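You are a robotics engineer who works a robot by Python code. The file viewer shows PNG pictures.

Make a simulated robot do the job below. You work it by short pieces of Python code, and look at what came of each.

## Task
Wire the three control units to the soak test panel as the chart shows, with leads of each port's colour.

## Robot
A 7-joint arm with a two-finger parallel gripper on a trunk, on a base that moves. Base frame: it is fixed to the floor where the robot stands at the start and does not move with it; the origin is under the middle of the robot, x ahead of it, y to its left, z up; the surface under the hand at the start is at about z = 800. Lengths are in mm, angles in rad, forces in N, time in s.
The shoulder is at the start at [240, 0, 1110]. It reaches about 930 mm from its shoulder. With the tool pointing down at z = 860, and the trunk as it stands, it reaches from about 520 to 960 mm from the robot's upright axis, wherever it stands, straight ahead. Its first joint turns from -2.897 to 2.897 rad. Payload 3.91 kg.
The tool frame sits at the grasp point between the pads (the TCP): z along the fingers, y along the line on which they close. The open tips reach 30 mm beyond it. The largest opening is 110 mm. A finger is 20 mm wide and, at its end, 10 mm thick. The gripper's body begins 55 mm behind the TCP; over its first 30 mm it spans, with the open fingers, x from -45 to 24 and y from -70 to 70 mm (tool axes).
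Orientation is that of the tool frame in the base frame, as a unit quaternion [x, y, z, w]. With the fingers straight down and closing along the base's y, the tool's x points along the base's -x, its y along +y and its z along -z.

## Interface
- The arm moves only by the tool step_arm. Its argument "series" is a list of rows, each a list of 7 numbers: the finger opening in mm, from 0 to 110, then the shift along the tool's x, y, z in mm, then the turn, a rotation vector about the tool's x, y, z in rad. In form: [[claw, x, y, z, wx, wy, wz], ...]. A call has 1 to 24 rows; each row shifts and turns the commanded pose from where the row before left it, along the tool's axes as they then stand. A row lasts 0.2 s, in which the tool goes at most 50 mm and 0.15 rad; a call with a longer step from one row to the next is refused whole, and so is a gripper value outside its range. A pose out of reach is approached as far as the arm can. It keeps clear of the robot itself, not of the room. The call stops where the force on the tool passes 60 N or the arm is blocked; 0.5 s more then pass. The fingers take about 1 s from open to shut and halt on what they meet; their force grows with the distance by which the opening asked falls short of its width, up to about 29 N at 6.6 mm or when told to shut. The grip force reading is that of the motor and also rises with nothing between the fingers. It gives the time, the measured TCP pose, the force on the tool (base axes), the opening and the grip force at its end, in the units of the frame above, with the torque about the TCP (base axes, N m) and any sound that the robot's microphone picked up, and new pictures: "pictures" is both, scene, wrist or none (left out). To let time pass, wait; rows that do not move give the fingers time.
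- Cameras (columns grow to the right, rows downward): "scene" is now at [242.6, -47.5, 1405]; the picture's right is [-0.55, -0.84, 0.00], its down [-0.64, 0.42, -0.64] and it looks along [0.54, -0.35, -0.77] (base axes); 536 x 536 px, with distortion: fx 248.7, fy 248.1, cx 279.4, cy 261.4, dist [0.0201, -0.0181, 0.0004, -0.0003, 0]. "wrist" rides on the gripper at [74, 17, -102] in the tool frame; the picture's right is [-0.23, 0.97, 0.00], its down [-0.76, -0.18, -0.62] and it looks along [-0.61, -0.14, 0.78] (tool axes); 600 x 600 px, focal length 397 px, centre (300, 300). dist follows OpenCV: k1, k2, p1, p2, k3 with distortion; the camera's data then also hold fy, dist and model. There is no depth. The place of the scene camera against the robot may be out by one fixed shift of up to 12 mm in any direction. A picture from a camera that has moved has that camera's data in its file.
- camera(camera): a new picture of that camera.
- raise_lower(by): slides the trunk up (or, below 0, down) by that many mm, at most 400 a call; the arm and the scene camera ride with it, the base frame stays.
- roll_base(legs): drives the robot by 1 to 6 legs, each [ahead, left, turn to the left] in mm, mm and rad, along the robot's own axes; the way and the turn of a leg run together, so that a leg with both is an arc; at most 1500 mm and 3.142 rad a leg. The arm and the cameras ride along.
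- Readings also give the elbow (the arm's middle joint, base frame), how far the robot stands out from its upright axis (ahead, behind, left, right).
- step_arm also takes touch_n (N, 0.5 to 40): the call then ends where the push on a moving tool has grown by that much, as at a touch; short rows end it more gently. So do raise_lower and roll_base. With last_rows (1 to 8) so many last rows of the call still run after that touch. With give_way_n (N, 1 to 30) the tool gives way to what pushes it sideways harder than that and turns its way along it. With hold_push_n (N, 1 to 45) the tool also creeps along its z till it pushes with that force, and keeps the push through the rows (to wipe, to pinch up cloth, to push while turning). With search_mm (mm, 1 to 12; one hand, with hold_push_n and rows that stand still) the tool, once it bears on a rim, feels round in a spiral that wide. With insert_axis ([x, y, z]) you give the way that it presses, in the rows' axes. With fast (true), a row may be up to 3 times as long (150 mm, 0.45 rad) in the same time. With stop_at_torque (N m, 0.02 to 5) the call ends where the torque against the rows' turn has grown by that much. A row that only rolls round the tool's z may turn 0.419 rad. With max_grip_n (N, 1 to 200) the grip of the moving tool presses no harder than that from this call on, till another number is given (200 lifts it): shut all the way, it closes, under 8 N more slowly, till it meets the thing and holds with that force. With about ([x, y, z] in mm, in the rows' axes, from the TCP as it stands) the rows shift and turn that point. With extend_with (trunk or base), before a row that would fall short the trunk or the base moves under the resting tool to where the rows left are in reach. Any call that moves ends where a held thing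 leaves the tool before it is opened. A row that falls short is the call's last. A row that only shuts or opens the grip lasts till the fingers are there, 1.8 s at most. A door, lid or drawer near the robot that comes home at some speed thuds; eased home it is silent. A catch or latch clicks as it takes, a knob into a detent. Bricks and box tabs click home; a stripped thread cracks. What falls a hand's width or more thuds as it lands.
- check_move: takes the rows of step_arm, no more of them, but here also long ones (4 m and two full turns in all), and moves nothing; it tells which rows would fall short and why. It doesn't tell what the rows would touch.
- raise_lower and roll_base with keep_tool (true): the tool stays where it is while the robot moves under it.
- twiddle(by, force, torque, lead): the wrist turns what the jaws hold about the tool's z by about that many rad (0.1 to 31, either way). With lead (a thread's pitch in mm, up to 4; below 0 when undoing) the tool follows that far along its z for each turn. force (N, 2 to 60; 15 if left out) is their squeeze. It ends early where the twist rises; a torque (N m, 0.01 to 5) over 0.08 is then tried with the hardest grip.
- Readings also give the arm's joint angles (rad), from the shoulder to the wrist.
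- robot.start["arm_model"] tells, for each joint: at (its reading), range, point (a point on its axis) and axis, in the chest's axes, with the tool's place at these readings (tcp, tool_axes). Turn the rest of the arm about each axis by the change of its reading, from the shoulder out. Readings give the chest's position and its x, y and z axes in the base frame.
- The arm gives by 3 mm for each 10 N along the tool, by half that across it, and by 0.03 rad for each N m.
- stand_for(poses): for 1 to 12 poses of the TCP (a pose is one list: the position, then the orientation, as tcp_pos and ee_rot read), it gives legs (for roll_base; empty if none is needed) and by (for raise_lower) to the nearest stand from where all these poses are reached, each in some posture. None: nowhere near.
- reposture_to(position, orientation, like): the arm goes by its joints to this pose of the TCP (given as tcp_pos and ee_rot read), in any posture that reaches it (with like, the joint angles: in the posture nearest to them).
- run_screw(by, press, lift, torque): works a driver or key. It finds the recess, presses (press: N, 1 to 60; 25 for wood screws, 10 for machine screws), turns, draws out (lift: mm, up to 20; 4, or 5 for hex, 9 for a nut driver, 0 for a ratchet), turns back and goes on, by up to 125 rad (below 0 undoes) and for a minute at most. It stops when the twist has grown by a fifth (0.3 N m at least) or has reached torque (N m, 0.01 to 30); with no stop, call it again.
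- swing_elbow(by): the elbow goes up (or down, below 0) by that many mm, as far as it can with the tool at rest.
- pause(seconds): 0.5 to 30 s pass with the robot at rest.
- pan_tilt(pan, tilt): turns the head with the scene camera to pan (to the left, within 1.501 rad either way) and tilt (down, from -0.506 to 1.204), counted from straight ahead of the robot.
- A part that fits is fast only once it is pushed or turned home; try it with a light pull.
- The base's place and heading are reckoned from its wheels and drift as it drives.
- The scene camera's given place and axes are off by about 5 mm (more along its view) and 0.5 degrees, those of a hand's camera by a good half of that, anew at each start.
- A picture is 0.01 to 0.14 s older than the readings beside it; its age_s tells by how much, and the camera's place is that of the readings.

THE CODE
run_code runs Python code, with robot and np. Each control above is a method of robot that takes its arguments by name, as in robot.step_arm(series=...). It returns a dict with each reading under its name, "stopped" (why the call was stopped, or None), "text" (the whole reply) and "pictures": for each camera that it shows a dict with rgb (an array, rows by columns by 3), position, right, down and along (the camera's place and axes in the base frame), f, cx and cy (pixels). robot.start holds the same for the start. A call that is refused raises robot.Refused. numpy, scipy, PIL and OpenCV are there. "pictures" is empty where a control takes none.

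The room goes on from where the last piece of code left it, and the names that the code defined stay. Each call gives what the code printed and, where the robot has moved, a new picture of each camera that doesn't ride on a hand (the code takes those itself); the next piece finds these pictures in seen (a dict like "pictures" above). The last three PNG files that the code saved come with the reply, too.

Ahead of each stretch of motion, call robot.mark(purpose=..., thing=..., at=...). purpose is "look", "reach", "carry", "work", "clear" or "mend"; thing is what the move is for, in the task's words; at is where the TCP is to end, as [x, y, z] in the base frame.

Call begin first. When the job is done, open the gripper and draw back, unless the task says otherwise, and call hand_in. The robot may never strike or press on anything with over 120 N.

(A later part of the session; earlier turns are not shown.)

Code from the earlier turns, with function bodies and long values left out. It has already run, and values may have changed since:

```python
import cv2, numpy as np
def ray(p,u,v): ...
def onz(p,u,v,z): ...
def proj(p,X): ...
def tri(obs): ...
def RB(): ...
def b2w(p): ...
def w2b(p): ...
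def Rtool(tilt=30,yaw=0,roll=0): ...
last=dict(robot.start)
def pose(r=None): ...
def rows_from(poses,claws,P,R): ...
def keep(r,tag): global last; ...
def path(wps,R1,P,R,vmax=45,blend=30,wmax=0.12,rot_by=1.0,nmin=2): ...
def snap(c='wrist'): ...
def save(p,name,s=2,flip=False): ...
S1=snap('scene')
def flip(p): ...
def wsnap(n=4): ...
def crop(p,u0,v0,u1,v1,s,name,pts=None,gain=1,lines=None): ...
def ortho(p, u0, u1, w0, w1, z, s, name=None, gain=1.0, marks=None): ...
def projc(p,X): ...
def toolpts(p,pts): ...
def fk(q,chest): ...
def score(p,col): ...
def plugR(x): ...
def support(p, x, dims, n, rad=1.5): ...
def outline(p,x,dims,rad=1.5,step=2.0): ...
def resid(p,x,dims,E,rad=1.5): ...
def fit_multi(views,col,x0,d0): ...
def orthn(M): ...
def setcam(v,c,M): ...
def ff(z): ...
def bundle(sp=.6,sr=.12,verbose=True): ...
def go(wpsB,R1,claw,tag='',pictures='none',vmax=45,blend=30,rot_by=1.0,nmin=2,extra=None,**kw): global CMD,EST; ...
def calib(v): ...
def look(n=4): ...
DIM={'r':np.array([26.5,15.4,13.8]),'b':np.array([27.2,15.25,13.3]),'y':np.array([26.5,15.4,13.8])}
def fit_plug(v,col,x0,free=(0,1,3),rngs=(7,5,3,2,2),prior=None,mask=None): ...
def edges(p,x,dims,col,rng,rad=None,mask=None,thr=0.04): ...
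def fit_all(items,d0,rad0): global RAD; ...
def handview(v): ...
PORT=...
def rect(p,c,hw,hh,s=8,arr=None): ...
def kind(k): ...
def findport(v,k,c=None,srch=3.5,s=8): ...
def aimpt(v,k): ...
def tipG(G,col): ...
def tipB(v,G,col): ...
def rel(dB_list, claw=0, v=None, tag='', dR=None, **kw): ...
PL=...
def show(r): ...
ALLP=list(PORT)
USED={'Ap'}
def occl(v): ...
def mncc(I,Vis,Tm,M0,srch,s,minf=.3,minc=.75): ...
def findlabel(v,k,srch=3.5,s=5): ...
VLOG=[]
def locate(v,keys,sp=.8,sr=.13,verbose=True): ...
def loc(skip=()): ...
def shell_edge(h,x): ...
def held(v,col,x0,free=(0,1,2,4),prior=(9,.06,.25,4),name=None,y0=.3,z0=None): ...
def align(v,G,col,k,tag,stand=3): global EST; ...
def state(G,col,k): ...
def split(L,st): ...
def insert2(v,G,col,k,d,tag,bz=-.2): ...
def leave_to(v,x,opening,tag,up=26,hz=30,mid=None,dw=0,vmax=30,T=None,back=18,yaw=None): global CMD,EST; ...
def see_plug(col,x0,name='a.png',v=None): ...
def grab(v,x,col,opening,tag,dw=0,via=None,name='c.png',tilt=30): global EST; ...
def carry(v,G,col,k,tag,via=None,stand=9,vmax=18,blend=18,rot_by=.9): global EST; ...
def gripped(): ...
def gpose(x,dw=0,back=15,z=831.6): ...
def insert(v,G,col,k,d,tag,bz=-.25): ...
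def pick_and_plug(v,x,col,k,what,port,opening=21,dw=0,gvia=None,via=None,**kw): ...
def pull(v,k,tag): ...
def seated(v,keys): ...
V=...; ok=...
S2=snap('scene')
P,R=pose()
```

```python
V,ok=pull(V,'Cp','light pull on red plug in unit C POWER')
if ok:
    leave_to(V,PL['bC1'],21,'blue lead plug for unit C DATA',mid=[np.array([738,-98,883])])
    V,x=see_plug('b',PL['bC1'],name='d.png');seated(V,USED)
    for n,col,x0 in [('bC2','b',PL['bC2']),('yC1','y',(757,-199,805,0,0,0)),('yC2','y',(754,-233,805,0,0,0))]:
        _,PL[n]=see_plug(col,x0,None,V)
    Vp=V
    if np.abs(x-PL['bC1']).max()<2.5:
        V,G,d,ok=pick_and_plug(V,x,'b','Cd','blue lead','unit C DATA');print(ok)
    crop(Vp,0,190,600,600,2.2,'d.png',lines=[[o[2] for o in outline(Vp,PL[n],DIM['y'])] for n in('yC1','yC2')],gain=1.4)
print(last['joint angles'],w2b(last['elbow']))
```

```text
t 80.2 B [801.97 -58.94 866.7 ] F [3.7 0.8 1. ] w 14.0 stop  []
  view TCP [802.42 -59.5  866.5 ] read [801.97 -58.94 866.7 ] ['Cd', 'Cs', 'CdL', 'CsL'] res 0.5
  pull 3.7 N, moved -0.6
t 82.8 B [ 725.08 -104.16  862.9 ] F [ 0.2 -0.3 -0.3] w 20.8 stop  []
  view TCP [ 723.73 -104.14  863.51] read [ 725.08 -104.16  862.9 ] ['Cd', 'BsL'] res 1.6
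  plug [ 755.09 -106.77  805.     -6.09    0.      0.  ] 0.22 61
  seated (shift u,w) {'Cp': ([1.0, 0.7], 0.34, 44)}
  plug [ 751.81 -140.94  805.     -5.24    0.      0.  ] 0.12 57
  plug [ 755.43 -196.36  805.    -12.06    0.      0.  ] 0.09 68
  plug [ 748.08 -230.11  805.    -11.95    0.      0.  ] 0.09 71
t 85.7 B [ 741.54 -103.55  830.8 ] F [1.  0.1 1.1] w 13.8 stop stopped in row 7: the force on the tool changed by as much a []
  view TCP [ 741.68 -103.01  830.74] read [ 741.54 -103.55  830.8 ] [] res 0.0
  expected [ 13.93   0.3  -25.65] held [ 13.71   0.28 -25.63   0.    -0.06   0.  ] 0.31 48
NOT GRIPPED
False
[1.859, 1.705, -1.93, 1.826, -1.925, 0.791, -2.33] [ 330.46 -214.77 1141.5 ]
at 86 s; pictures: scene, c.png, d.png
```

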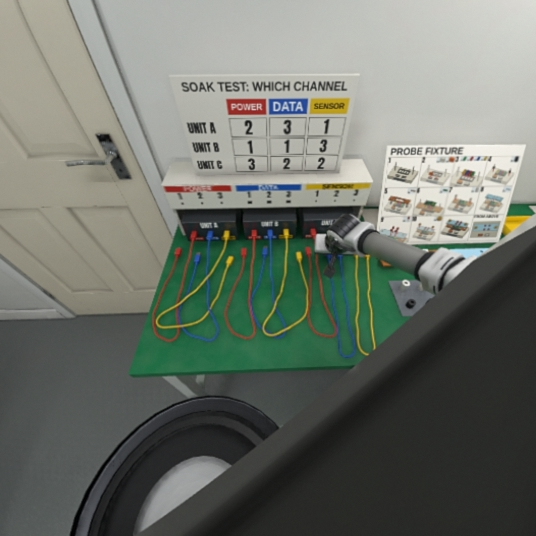

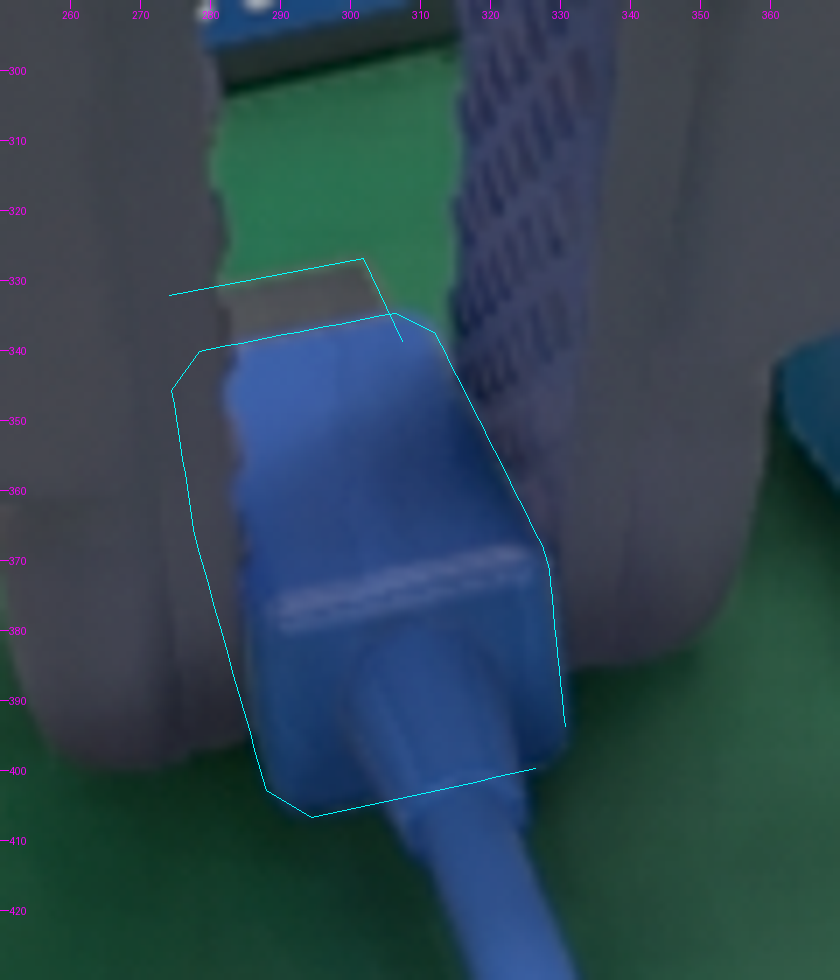

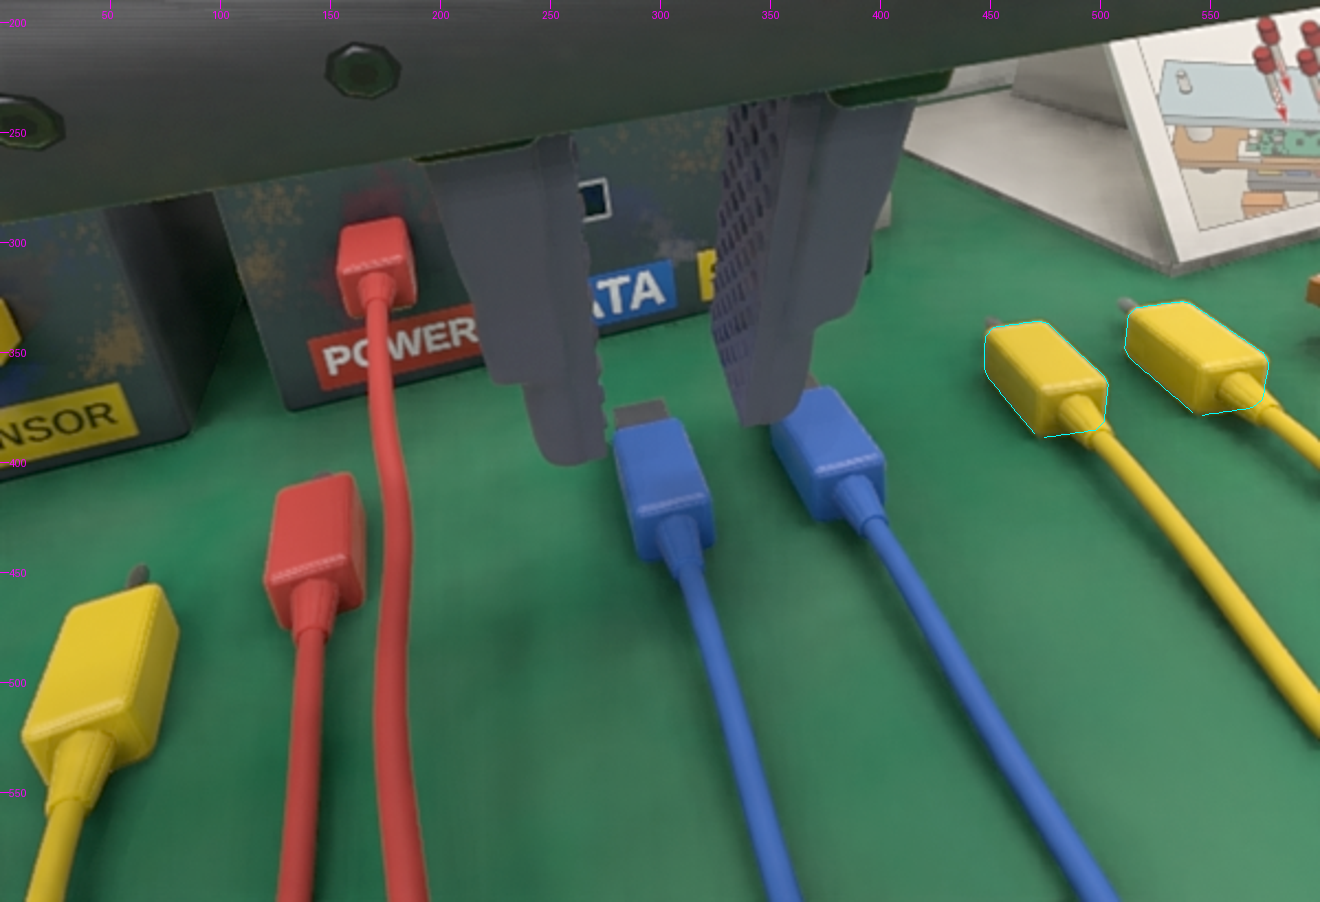

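```python
print(last['gripper_force'])
def gripped(): return 12.5<last['width']<15 and last['gripper_force']>20
def plug_in(v,G,col,k,what,port,via=None,**kw):
    v,G2,d=carry(v,G,col,k,what+' plug to '+port,via=via,**kw)
    if abs(tipG(G2,col)[2]-tipG(G,col)[2])>.5 or abs(G2[4]-G[4])>1.5 or np.abs(d[1:]).max()>2.5 or d[0]<4 or len(v['ports'])<1:
        print('CHECK');return v,G2,d,False
    v,t,ok=insert(v,G2,col,k,d,'push '+what+' plug into '+port)
    return v,G2,d,ok
if gripped():
    V,G,d,ok=plug_in(V,G,'b','Cd','blue lead','unit C DATA');print(ok)
print(last['joint angles'],w2b(last['elbow']))
```

```text
28.7
t 87.2 B [ 781.77 -111.71  867.1 ] F [-0.4  0.2  0. ] w 13.8 stop  []
  view TCP [ 781.26 -112.93  866.65] read [ 781.77 -111.71  867.1 ] ['Cs', 'CsL'] res 0.5
  held [ 13.7    0.28 -25.63   0.    -0.44   0.  ] 0.3 52
  to port [ 8.99  1.04 -0.45] plug turn [ 0.13 -0.78 -0.08]
t 89.5 B [ 802.95 -110.59  867.6 ] F [-16.8   1.7   3.3] w 13.8 stop  ['heard: snap']
  view TCP [ 802.32 -111.36  866.84] read [ 802.95 -110.59  867.6 ] ['Cs', 'CsL'] res 0.7
  held [ 13.69   0.29 -25.61   0.    -1.13   0.  ] 0.28 41 tip-port [11.71  0.55  0.08] gap -0.3
True
[1.745, 1.707, -1.866, 1.59, -1.665, 0.801, -2.67] [ 362.76 -198.04 1143.9 ]
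at 90 s; pictures: scene, a.png, b.png
```

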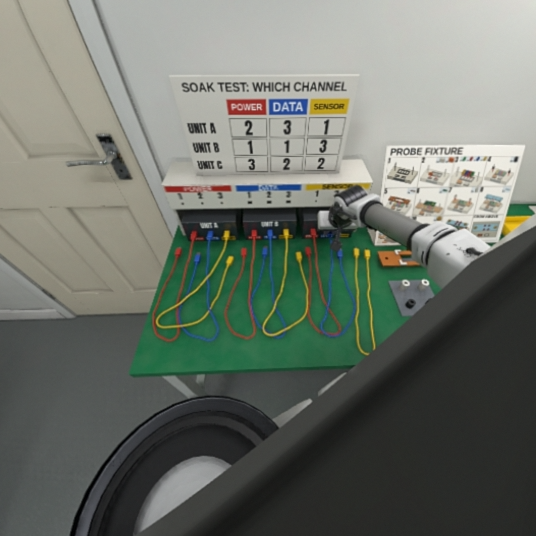

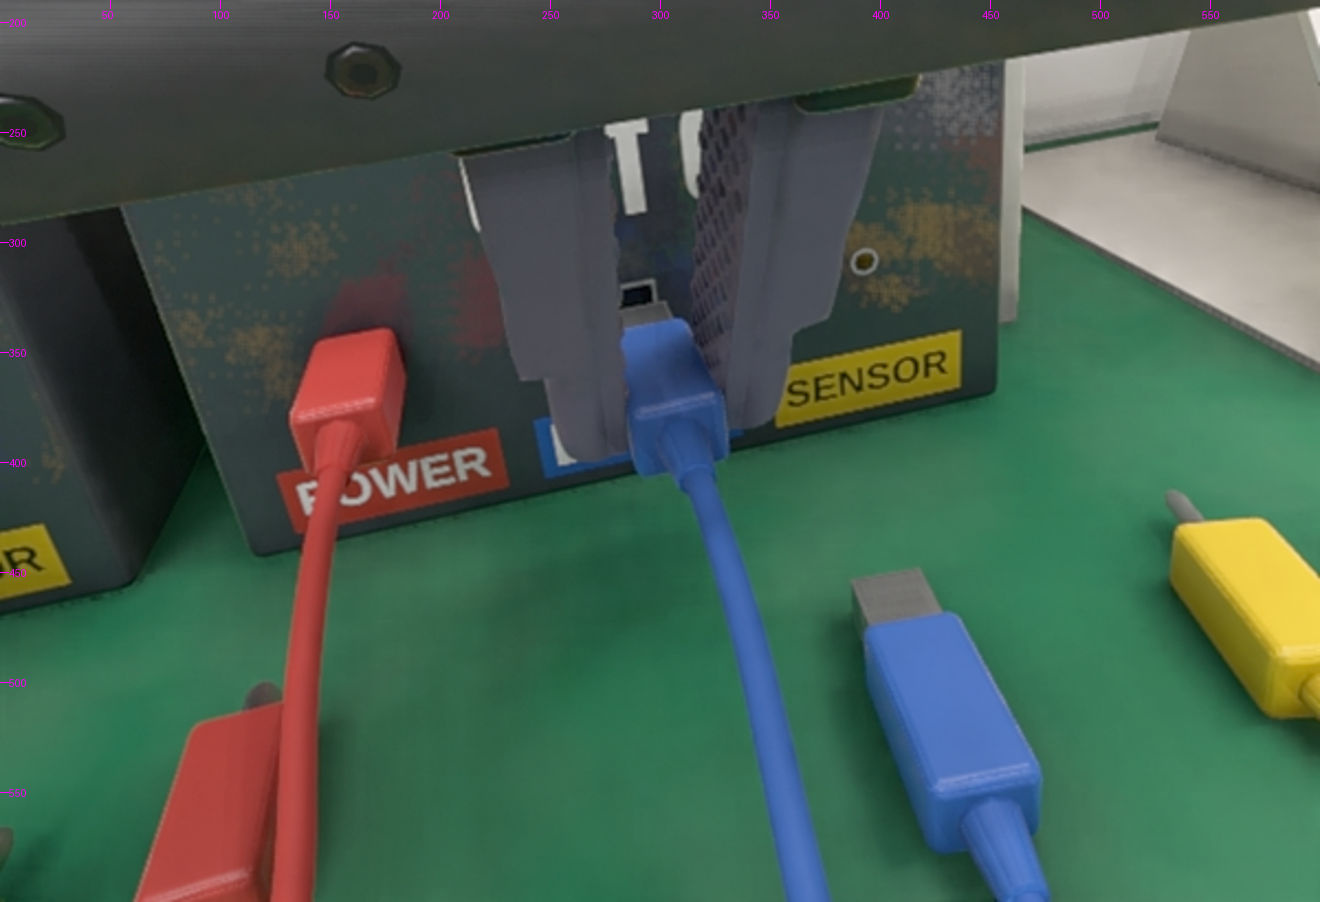

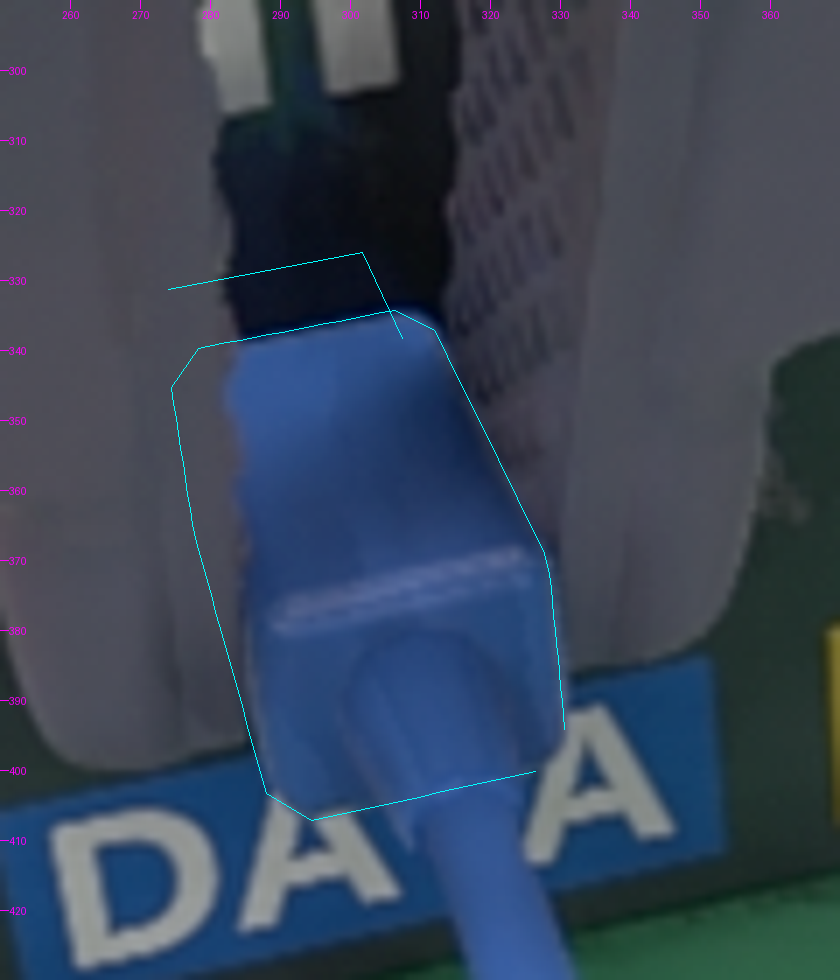

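```python
def pick_and_plug(v,x,col,k,what,port,opening=21,dw=0,gvia=None,via=None,**kw):
    v,G=grab(v,x,col,opening,what+' plug for '+port,dw=dw,via=gvia)
    if not gripped(): print('NOT GRIPPED');return v,G,None,False
    return plug_in(v,G,col,k,what,port,via=via,**kw)
V,ok=pull(V,'Cd','light pull on blue plug in unit C DATA')
if ok:
    leave_to(V,PL['yC1'],21,'yellow lead plug for unit C SENSOR',mid=[np.array([738,-172,885])])
    V,x=see_plug('y',PL['yC1'],name='d.png');seated(V,USED)
    for n,col,x0 in [('bC2','b',PL['bC2']),('yC2','y',PL['yC2'])]:
        _,PL[n]=see_plug(col,x0,None,V)
    print(last['joint angles'])
    if np.abs(x-PL['yC1']).max()<3:
        V,G,d,ok=pick_and_plug(V,x,'y','Cs','yellow lead','unit C SENSOR',via=[np.array([745,-188,862])]);print(ok)
print(last['joint angles'],w2b(last['elbow']))
```

```text
t 90.4 B [ 802.6 -110.8  865.6] F [4.  1.6 0.7] w 13.8 stop  []
  view TCP [ 802.63 -111.93  865.79] read [ 802.6 -110.8  865.6] ['Cs', 'CsL'] res 0.3
  pull 4.0 N, moved 0.3
t 93.2 B [ 725.54 -188.38  863.9 ] F [ 1.  -0.2  0.9] w 21.0 stop  []
  view TCP [ 725.79 -190.47  862.93] read [ 725.54 -188.38  863.9 ] ['Cs', 'CsL'] res 1.0
  plug [ 756.08 -195.74  805.    -12.03    0.      0.  ] 0.2 65
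  seated (shift u,w) {'Cd': ([0.1, -0.1], 0.16, 54)}
  plug [ 752.67 -140.48  805.     -5.84    0.      0.  ] 0.12 82
  plug [ 748.68 -229.39  805.    -12.28    0.      0.  ] 0.22 57
[1.965, 1.765, -1.908, 1.747, -1.766, 0.771, -2.48]
t 95.9 B [ 741.86 -192.18  831.3 ] F [-0.8 -0.1  0.7] w 13.9 stop  []
  view TCP [ 742.09 -191.97  831.33] read [ 741.86 -192.18  831.3 ] ['CsL'] res 0.2
  expected [ 14.47   0.3  -26.33] held [ 14.57   0.14 -26.08   0.    -0.63   0.  ] 0.3 50
t 97.3 B [ 779.79 -162.93  865.7 ] F [0.5 0.1 0.2] w 13.9 stop  []
  view TCP [ 779.37 -164.17  865.65] read [ 779.79 -162.93  865.7 ] ['Cs'] res 0.2
  held [ 14.36   0.16 -25.85   0.    -0.68   0.  ] 0.33 52
  to port [8.35 0.07 0.99] plug turn [ 0.   -0.51  0.37]
t 99.9 B [ 802.17 -163.41  866.9 ] F [-11.5   0.7  -0.3] w 13.9 stop  ['heard: snap']
  view TCP [ 802.6  -163.97  867.1 ] read [ 802.17 -163.41  866.9 ] ['CpL'] res 0.2
  held [ 14.11   0.24 -25.72   0.    -0.47   0.  ] 0.28 43 tip-port [14.61  0.19  0.02] gap -1.1
True
[1.778, 1.689, -1.859, 1.485, -1.559, 0.801, -2.866] [ 356.12 -201.93 1139.6 ]
at 100 s; pictures: scene, c.png, a.png, b.png
```

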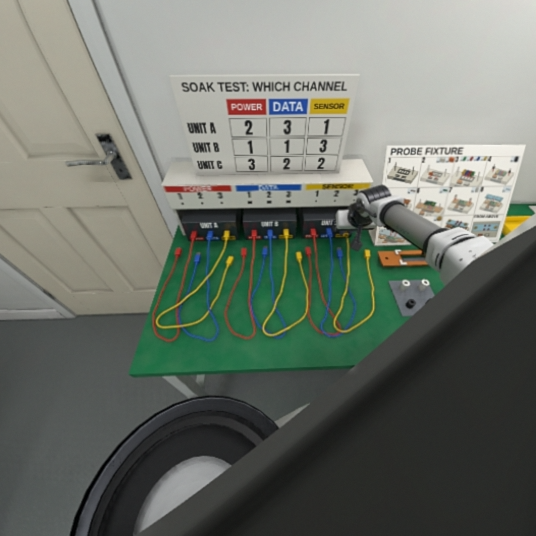

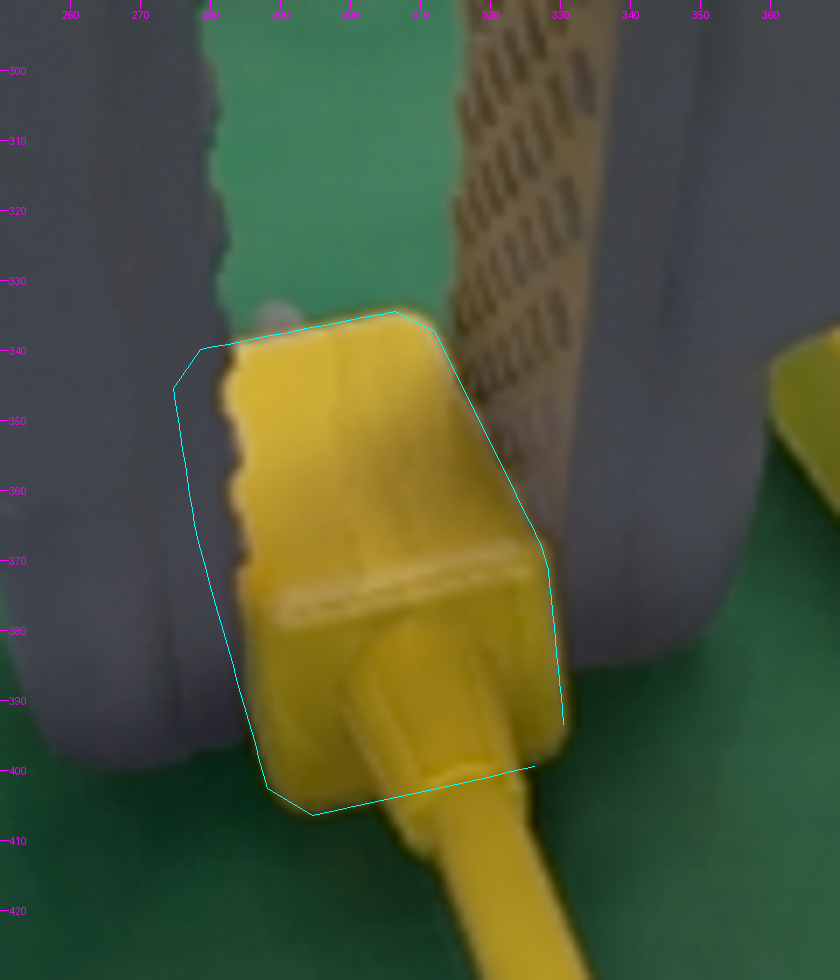

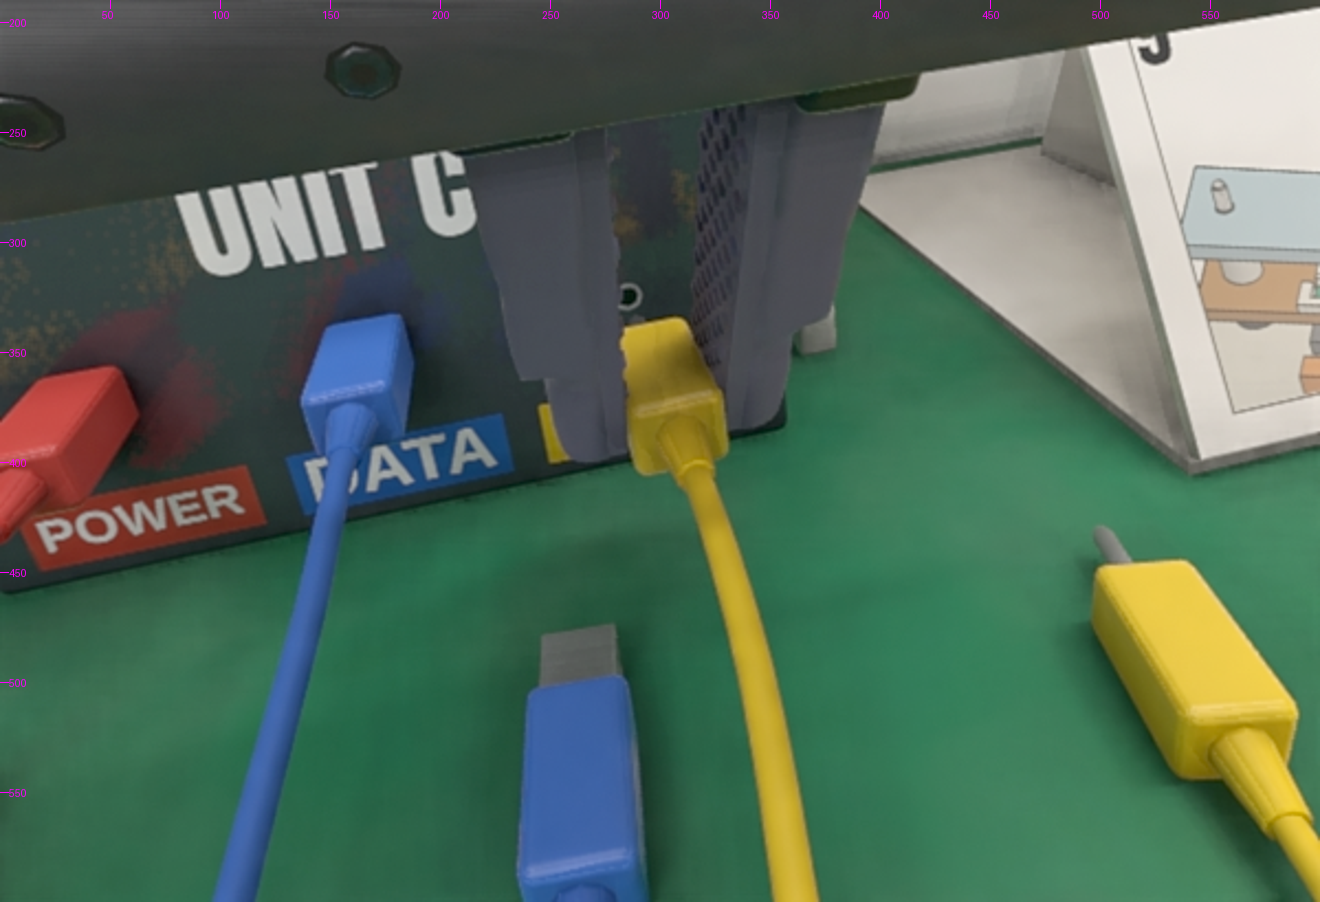

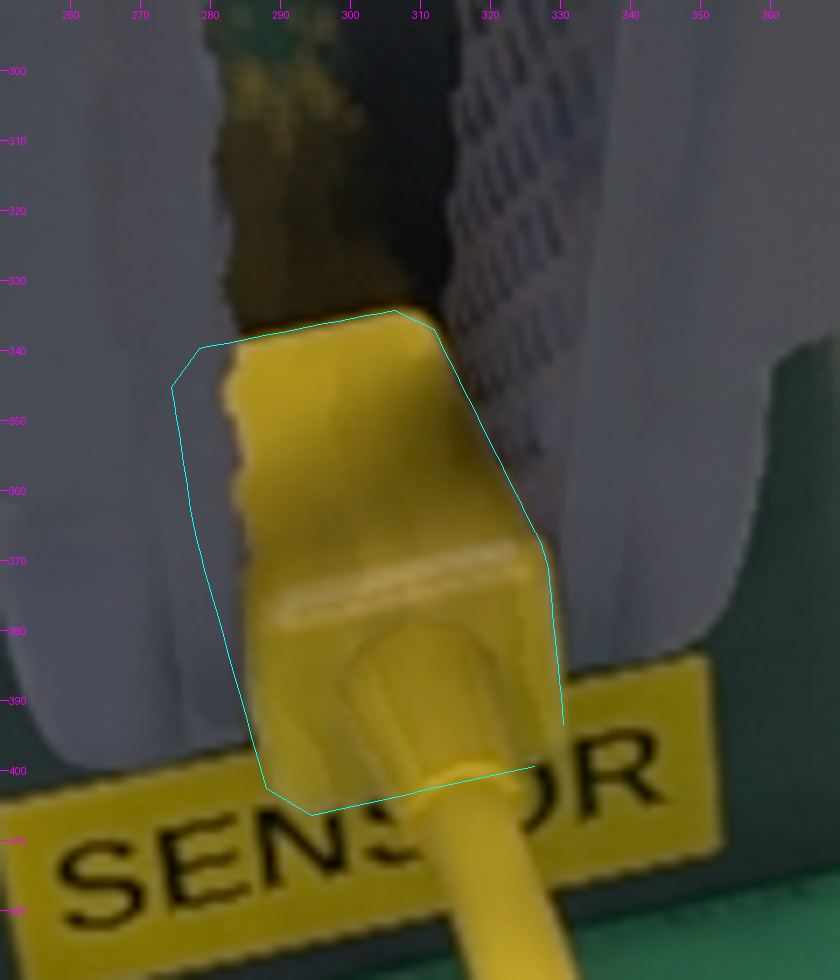

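```python
for i,w in enumerate(VLOG): print(i,w2b(w['Pe']).round(),w['width'],end=' | ')
print()
def carve(views,col,us,wr,zr,thr=.17):
    out=[]
    for u in us:
        Wg,Zg=np.meshgrid(np.arange(wr[0],wr[1],1.),np.arange(zr[0],zr[1],1.));X=np.stack([np.full(Wg.size,u),Wg.ravel(),Zg.ravel()],1)@RB().T
        good=np.zeros(Wg.size);bad=np.zeros(Wg.size)
        for v in views:
            if 'occh' not in v: v['occ']=occl(v)
            q=projc(v,X);ins=(q>1).all(1)&(q<599).all(1);qi=np.clip(q,0,599).astype(int);ins&=v['occh'][qi[:,1],qi[:,0]]==0
            a=v['rgb'][qi[:,1],qi[:,0]].astype(float);r,g,b=a.T
            c={'r':(r>g*1.5)&(r>b*1.5),'b':(b>g*1.25)&(b>r*1.5),'y':(r>b*1.7)&(g>b*1.5)&(r>g*.95)}[col]
            good+=ins&c;bad+=ins&~c
        m=((good>=2)&(bad==0)).reshape(Wg.shape)
        from scipy.ndimage import label
        lb,n=label(m)
        out.append((u,[(round(Wg[lb==k].mean()),round(Zg[lb==k].mean()),int((lb==k).sum())) for k in range(1,n+1) if (lb==k).sum()>2]))
    return out
def near(p): return min(VLOG,key=lambda w:np.linalg.norm(w2b(w['Pe'])-p))
vs=[near([716,249,862]),near([732,243,830]),near([778,221,865]),near([790,273,870]),near([777,273.6,869])]
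for o in carve(vs,'r',range(790,700,-10),(315,360),(800,850)): print(o)
vs=[near([736,69,862]),near([720,28,861]),near([777,29,867]),near([801,81,867]),near([733,27,832])]
for o in carve(vs[1:],'b',range(790,700,-10),(60,110),(800,850)): print(o)
```

```text
0 [777. 274. 869.] 14.0 | 1 [790. 273. 871.] 14.0 | 2 [797. 273. 871.] 14.0 | 3 [806. 274. 871.] 14.0 | 4 [805. 273. 871.] 14.0 | 5 [716. 249. 862.] 20.7 | 6 [732. 243. 831.] 14.0 | 7 [778. 221. 865.] 14.0 | 8 [792. 221. 866.] 14.0 | 9 [802. 221. 866.] 14.0 | 10 [801. 221. 866.] 14.0 | 11 [739. 133. 862.] 20.7 | 12 [753. 133. 832.] 13.7 | 13 [783. 133. 867.] 13.7 | 14 [802. 133. 867.] 13.7 | 15 [801. 133. 866.] 13.7 | 16 [736.  69. 862.] 20.9 | 17 [749.  67. 832.] 13.7 | 18 [781.  81. 867.] 13.7 | 19 [802.  81. 868.] 13.7 | 20 [801.  81. 867.] 13.7 | 21 [720.  28. 861.] 20.6 | 22 [733.  27. 833.] 14.0 | 23 [777.  29. 867.] 14.0 | 24 [802.  29. 868.] 14.0 | 25 [801.  29. 868.] 14.0 | 26 [736. -75. 861.] 20.7 | 27 [751. -74. 832.] 14.0 | 28 [783. -60. 867.] 14.0 | 29 [803. -59. 867.] 14.0 | 30 [802. -59. 866.] 14.0 | 31 [ 724. -104.  864.] 20.8 | 32 [ 742. -103.  831.] 13.8 | 33 [ 781. -113.  867.] 13.8 | 34 [ 802. -111.  867.] 13.8 | 35 [ 803. -112.  866.] 13.8 | 36 [ 726. -190.  863.] 21.0 | 37 [ 742. -192.  831.] 13.9 | 38 [ 779. -164.  866.] 13.9 | 39 [ 803. -164.  867.] 13.9 | 
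(790, [(332, 822, 22), (324, 842, 155)])
(780, [(326, 837, 105)])
(770, [(358, 824, 30), (327, 835, 96)])
(760, [(356, 830, 121), (326, 834, 86)])
(750, [(336, 809, 10), (334, 814, 3), (327, 833, 83), (351, 839, 148)])
(740, [(326, 834, 91), (343, 848, 13)])
(730, [(323, 840, 45)])
(720, [(320, 848, 6)])
(710, [])
(790, [(100, 800, 15), (80, 842, 194), (74, 832, 3)])
(780, [(99, 806, 201), (80, 844, 96)])
(770, [(99, 808, 267), (81, 839, 34), (80, 848, 8)])
(760, [(100, 809, 308), (81, 836, 33)])
(750, [(96, 811, 342), (81, 834, 37)])
(740, [(91, 819, 434)])
(730, [(89, 824, 406), (88, 803, 5)])
(720, [(90, 801, 4), (87, 826, 376)])
(710, [(81, 832, 239), (101, 811, 89)])
at 100 s; pictures: none, as the robot has not moved
```

```python
V,ok=pull(V,'Cs','light pull on yellow plug in unit C SENSOR')
if ok:
    leave_to(V,PL['bA1'],20.5,'blue lead of unit A, panel end',up=34,back=24,mid=[np.array([745,-100,905]),np.array([728,290,902])],T=np.array([724,301,868.]),vmax=48)
    V,x=see_plug('b',PL['bA1']);seated(V,USED)
    _,PL['rA1']=see_plug('r',PL['rA1'],None,V)
    ortho(snap('scene'),400,880,-280,430,803,1.6,'b.png')
print(last['joint angles'],w2b(last['elbow']))
```

```text
t 100.7 B [ 801.78 -162.95  866.7 ] F [ 3.8 -1.1 -1.4] w 13.9 stop  []
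  view TCP [ 802.26 -163.75  866.53] read [ 801.78 -162.95  866.7 ] ['CpL'] res 0.2
  pull 3.8 N, moved -0.3
t 105.4 B [722.24 301.65 869.5 ] F [-0.5 -0.4  0.2] w 20.8 stop  []
  view TCP [722.77 301.45 869.49] read [722.24 301.65 869.5 ] ['BpL'] res 0.1
  plug [746.61 311.14 805.    -0.94   0.     0.  ] 0.17 74
  seated (shift u,w) {'Bp': ([0.6, -0.8], 0.19, 34), 'Ad': ([0.9, 0.3], 0.14, 26)}
  plug [777.51 377.46 805.    -0.58   0.     0.  ] 0.14 67
[1.075, 1.78, -1.873, 1.977, -2.056, 1.176, -1.534] [ 530.79  -27.56 1170.7 ]
at 105 s; pictures: scene, a.png, b.png
```

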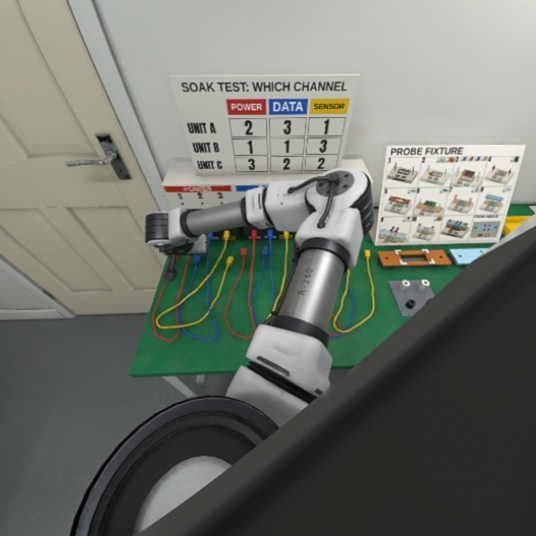

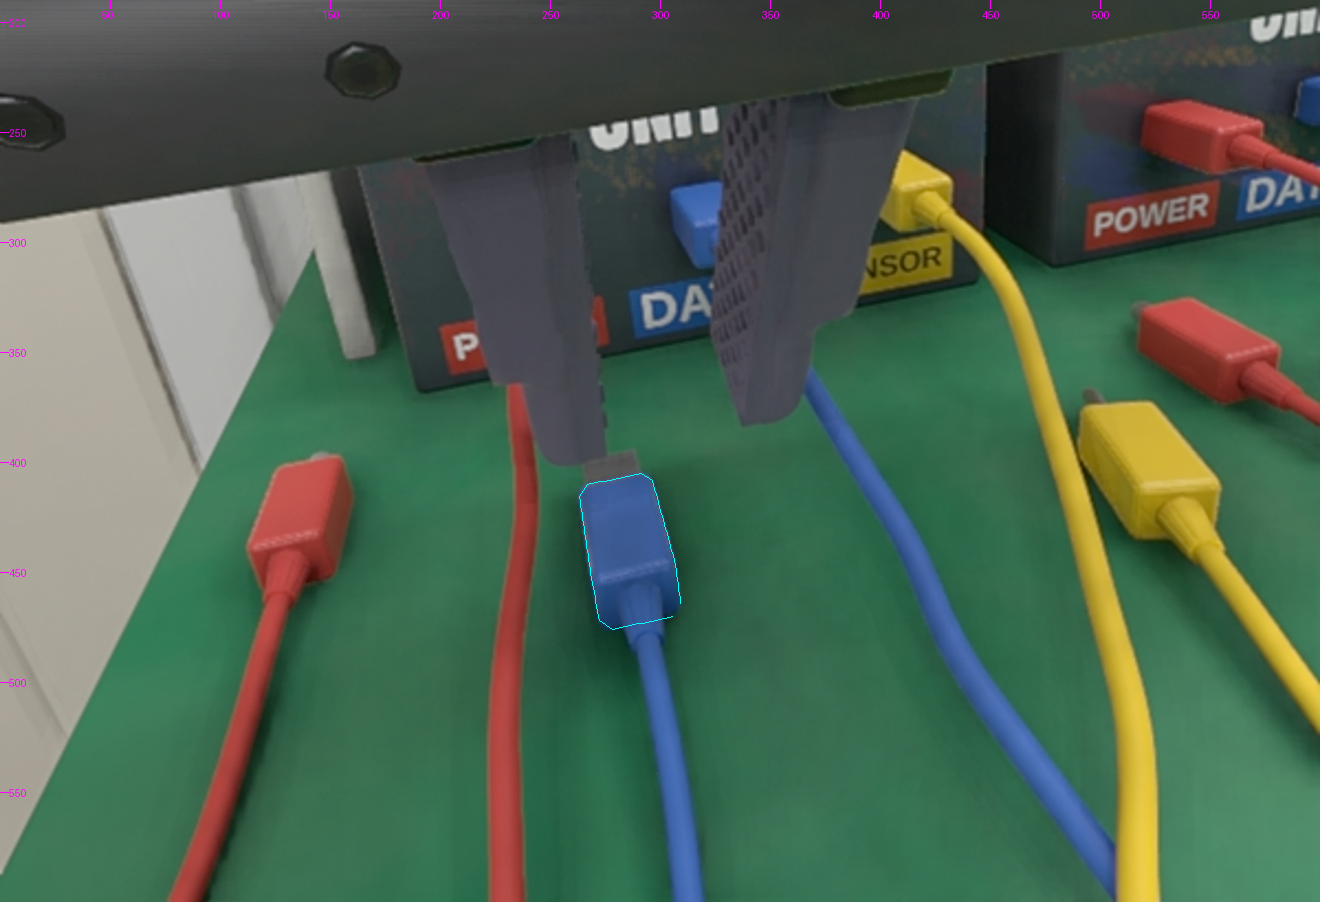

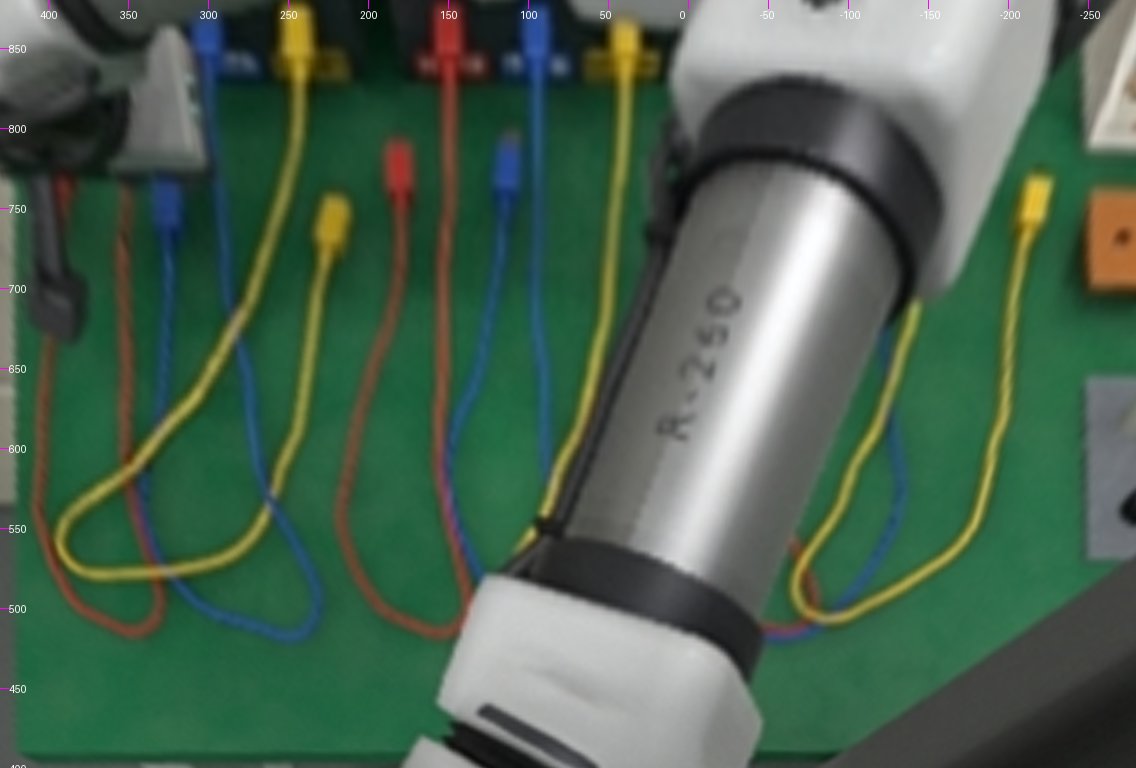

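```python
PL['bA1']=x
T=np.array([741,109,868.])
robot.mark(purpose='reach',thing='blue lead of unit B, panel end',at=list(b2w(T)))
EST=(V['Pe'],V['Re'])
go([np.array([724,280,888]),np.array([735,130,890]),T],Rtool(30,-5.3),20.5,'pre',vmax=40,blend=25)
V,x=see_plug('b',PL['bB1']);seated(V,USED)
_,PL['rB1']=see_plug('r',PL['rB1'],None,V)
```

```text
t 107.4 B [741.58 109.29 867.  ] F [-0.5  0.   0.4] w 20.8 stop  []
  view TCP [740.08 108.77 867.23] read [741.58 109.29 867.  ] ['AsL', 'BdL', 'CpL'] res 0.8
  plug [768.22  99.56 805.    -5.73   0.     0.  ] 0.19 65
  seated (shift u,w) {'As': ([0.3, 0.3], 0.14, 43), 'Cp': ([1.1, -0.8], 0.2, 35), 'Bd': ([1.3, 0.1], 0.11, 23)}
  plug [769.26 167.72 805.     0.65   0.     0.  ] 0.15 82
at 107 s; pictures: scene, a.png
```

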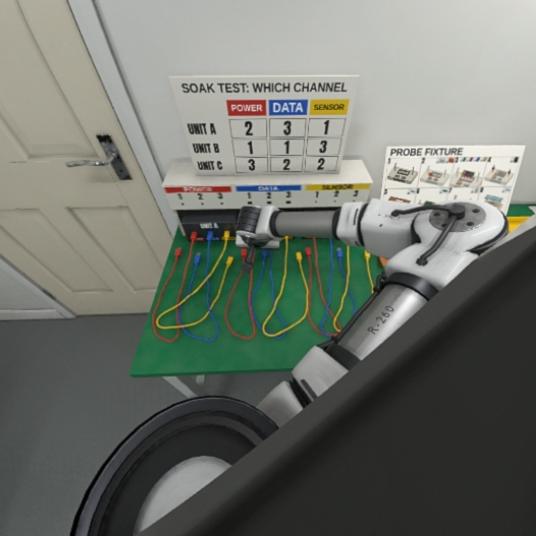

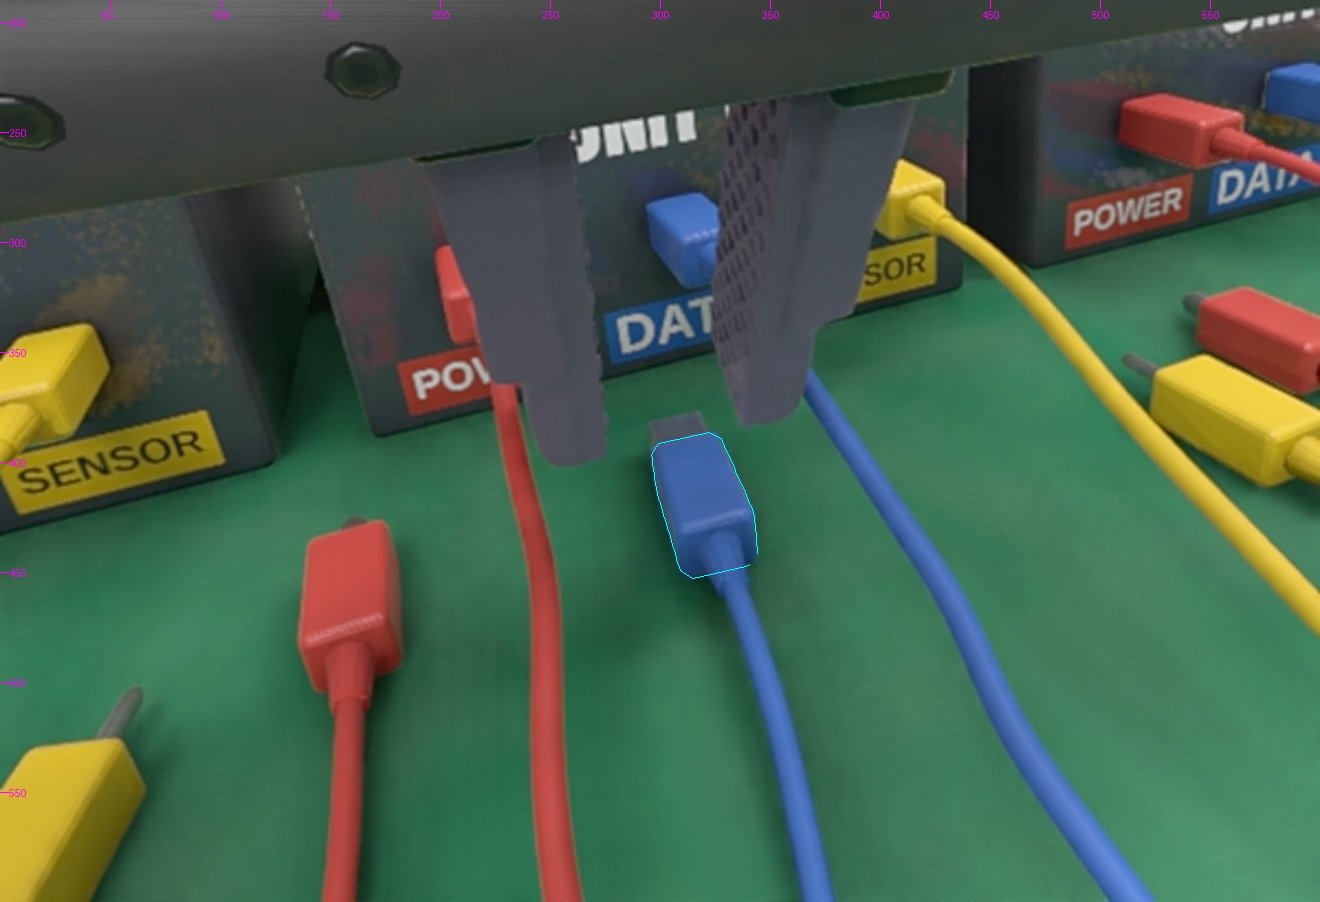

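```python
g,f=gpose(x,1.3)
V,G=grab(V,x,'b',20.5,'blue lead of unit B, panel end',dw=1.3,via=[np.array([750,108.5,848]),np.array([g[0]-1,g[1],845.5])])
if gripped():
    V,G,d=carry(V,G,'b','D1','blue lead of unit B to panel DATA 1',via=[np.array([746,103,880]),np.array([762,134,962])],vmax=28,blend=30)
    print({k:(o[1].round(2).tolist(),o[2],o[3]) for k,o in V['ports'].items()})
```

```text
t 109.5 B [753.16 103.68 844.  ] F [0.5 0.4 0.6] w 20.7 stop stopped in row 5: the force on the tool changed by as much a []
  view TCP [752.58 103.74 843.34] read [753.16 103.68 844.  ] ['CpL', 'CdL'] res 0.4
  expected [ 16.15   0.3  -38.27] held [ 16.61   0.3  -38.27   0.     0.37   0.  ] 0.09 17
at 109 s; pictures: scene, c.png
```

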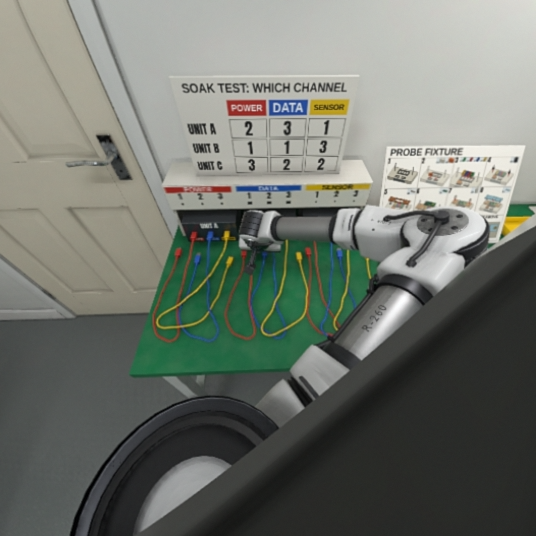

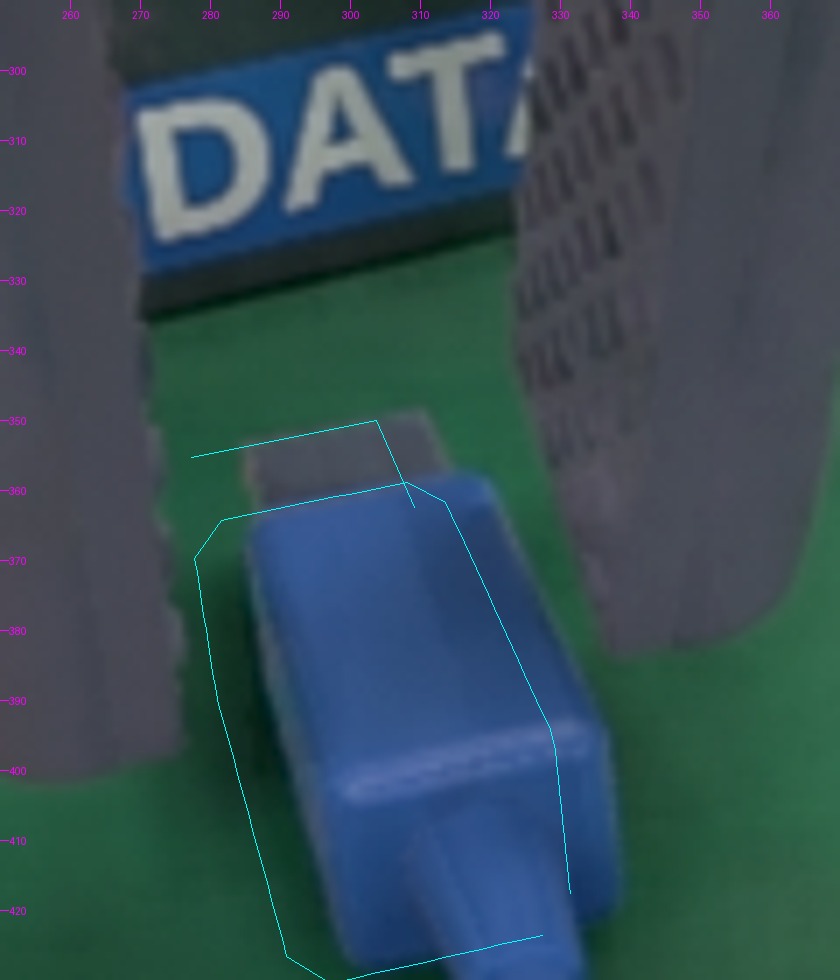

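```python
V,x=see_plug('b',x,v=V);print(last['text'])
```

```text
plug [768.59  99.51 805.    -6.31   0.     0.  ] 0.21 60
time_s: 109.5
tcp_pos: [698.1, -301.1, 844.0]
ee_rot: [0.306, 0.917, -0.081, 0.244]
ft_force: [0.6, 0.1, 0.6]
torque: [0.0, 0.0, -0.03]
width: 20.7
gripper_force: 0.0
joint angles: [1.48, 1.773, -1.946, 1.977, -2.087, 0.969, -1.768]
elbow: [305.4, -351.3, 1168.2]
joints allow a turn about the tool's z of: [5.76, -1.396]
trunk travel left (down, up): [-623.0, 60.0]
robot x, y, heading: [3.3, -2.6, 0.0]
stands out: [729.0, 340.0, 340.0, 421.0]
chest position: [138.6, -0.5, 1107.9]
chest axes: [[1.0, 0.0, -0.0003], [0.0, 1.0, 0.0001], [0.0003, -0.0001, 1.0]]
head pan, tilt: [-0.579, 0.876]
stopped in row 5: the force on the tool changed by as much as was asked; the commanded pose now lies on the row's line, as far along as the tool got
at 109 s; pictures: a.png
```

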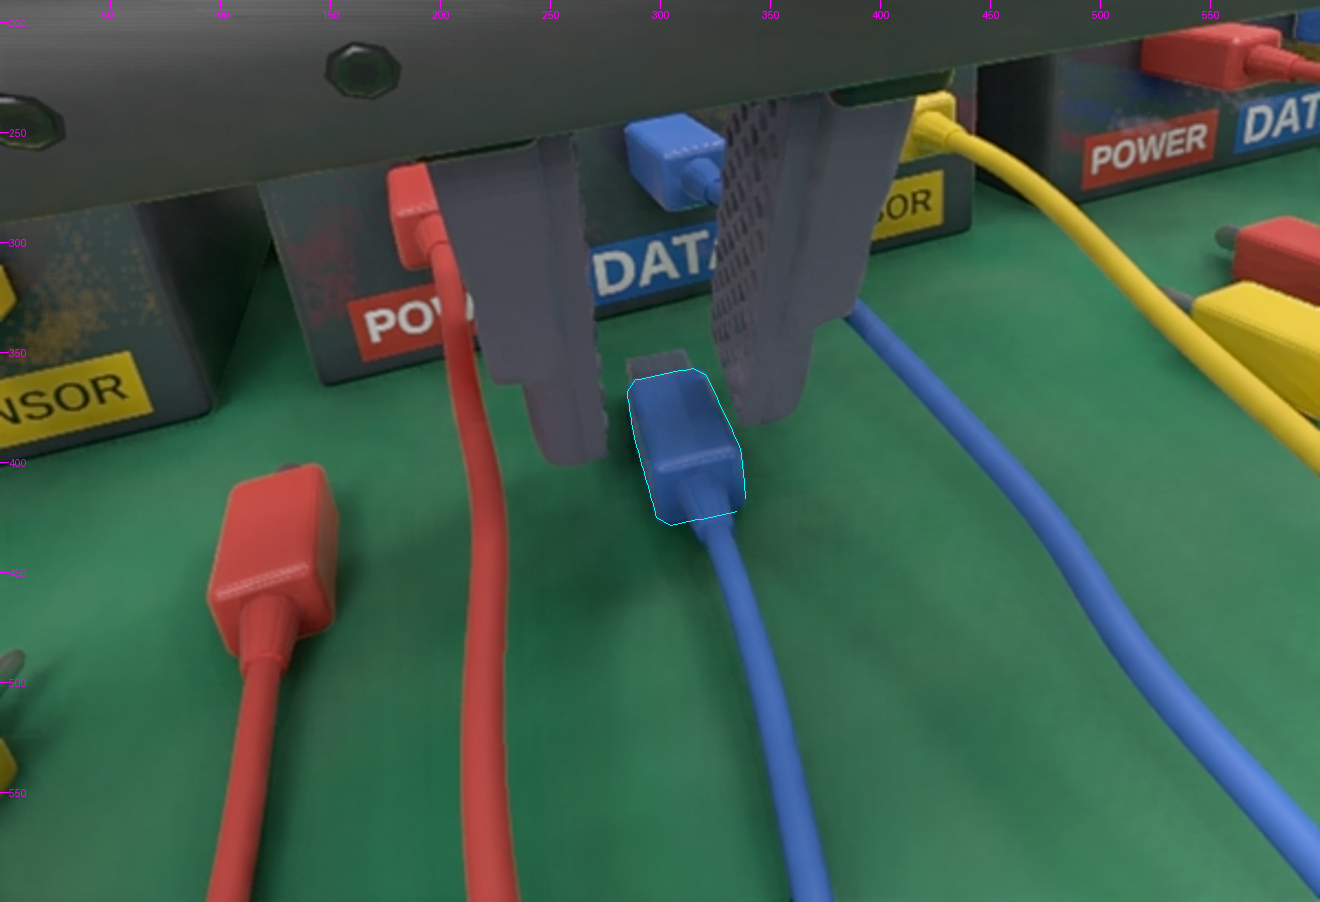

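```python
g,f=gpose(x,0)
V,G=grab(V,x,'b',20.7,'blue lead of unit B, panel end',dw=0,via=[np.array([g[0]-1,g[1],843.5])])
if gripped():
    V,G,d=carry(V,G,'b','D1','blue lead of unit B to panel DATA 1',via=[np.array([746,103,880]),np.array([762,134,962])],vmax=28,blend=30)
    print({k:(o[1].round(2).tolist(),o[2],o[3]) for k,o in V['ports'].items()})
```

```text
t 111.1 B [754.85 101.66 831.5 ] F [0.3 1.5 0.6] w 14.0 stop  []
  view TCP [753.58 100.75 832.17] read [754.85 101.66 831.5 ] ['CdL'] res 0.5
  expected [ 14.92   0.3  -27.24] held [ 15.11   0.23 -27.13   0.     0.71   0.  ] 0.46 45
t 113.1 B [801.97 138.92 967.3 ] F [-1.4 -0.2 -0.1] w 14.0 stop  []
  view TCP [801.14 139.72 967.61] read [801.97 138.92 967.3 ] ['P3', 'D1', 'D2', 'D3'] res 1.2
  held [ 15.08   0.27 -27.17   0.    -0.05   0.  ] 0.54 49
  to port [ 7.71 -1.03  0.76] plug turn [-0.01  0.02 -0.04]
{'P3': ([-1.08, -0.57], np.float64(0.99), np.float64(1.0)), 'D1': ([-0.94, -0.44], np.float64(0.85), np.float64(0.36)), 'D2': ([-0.23, -0.32], np.float64(0.99), np.float64(1.0)), 'D3': ([-0.08, -0.19], np.float64(0.99), np.float64(1.0))}
at 113 s; pictures: scene, c.png, b.png, a.png
```

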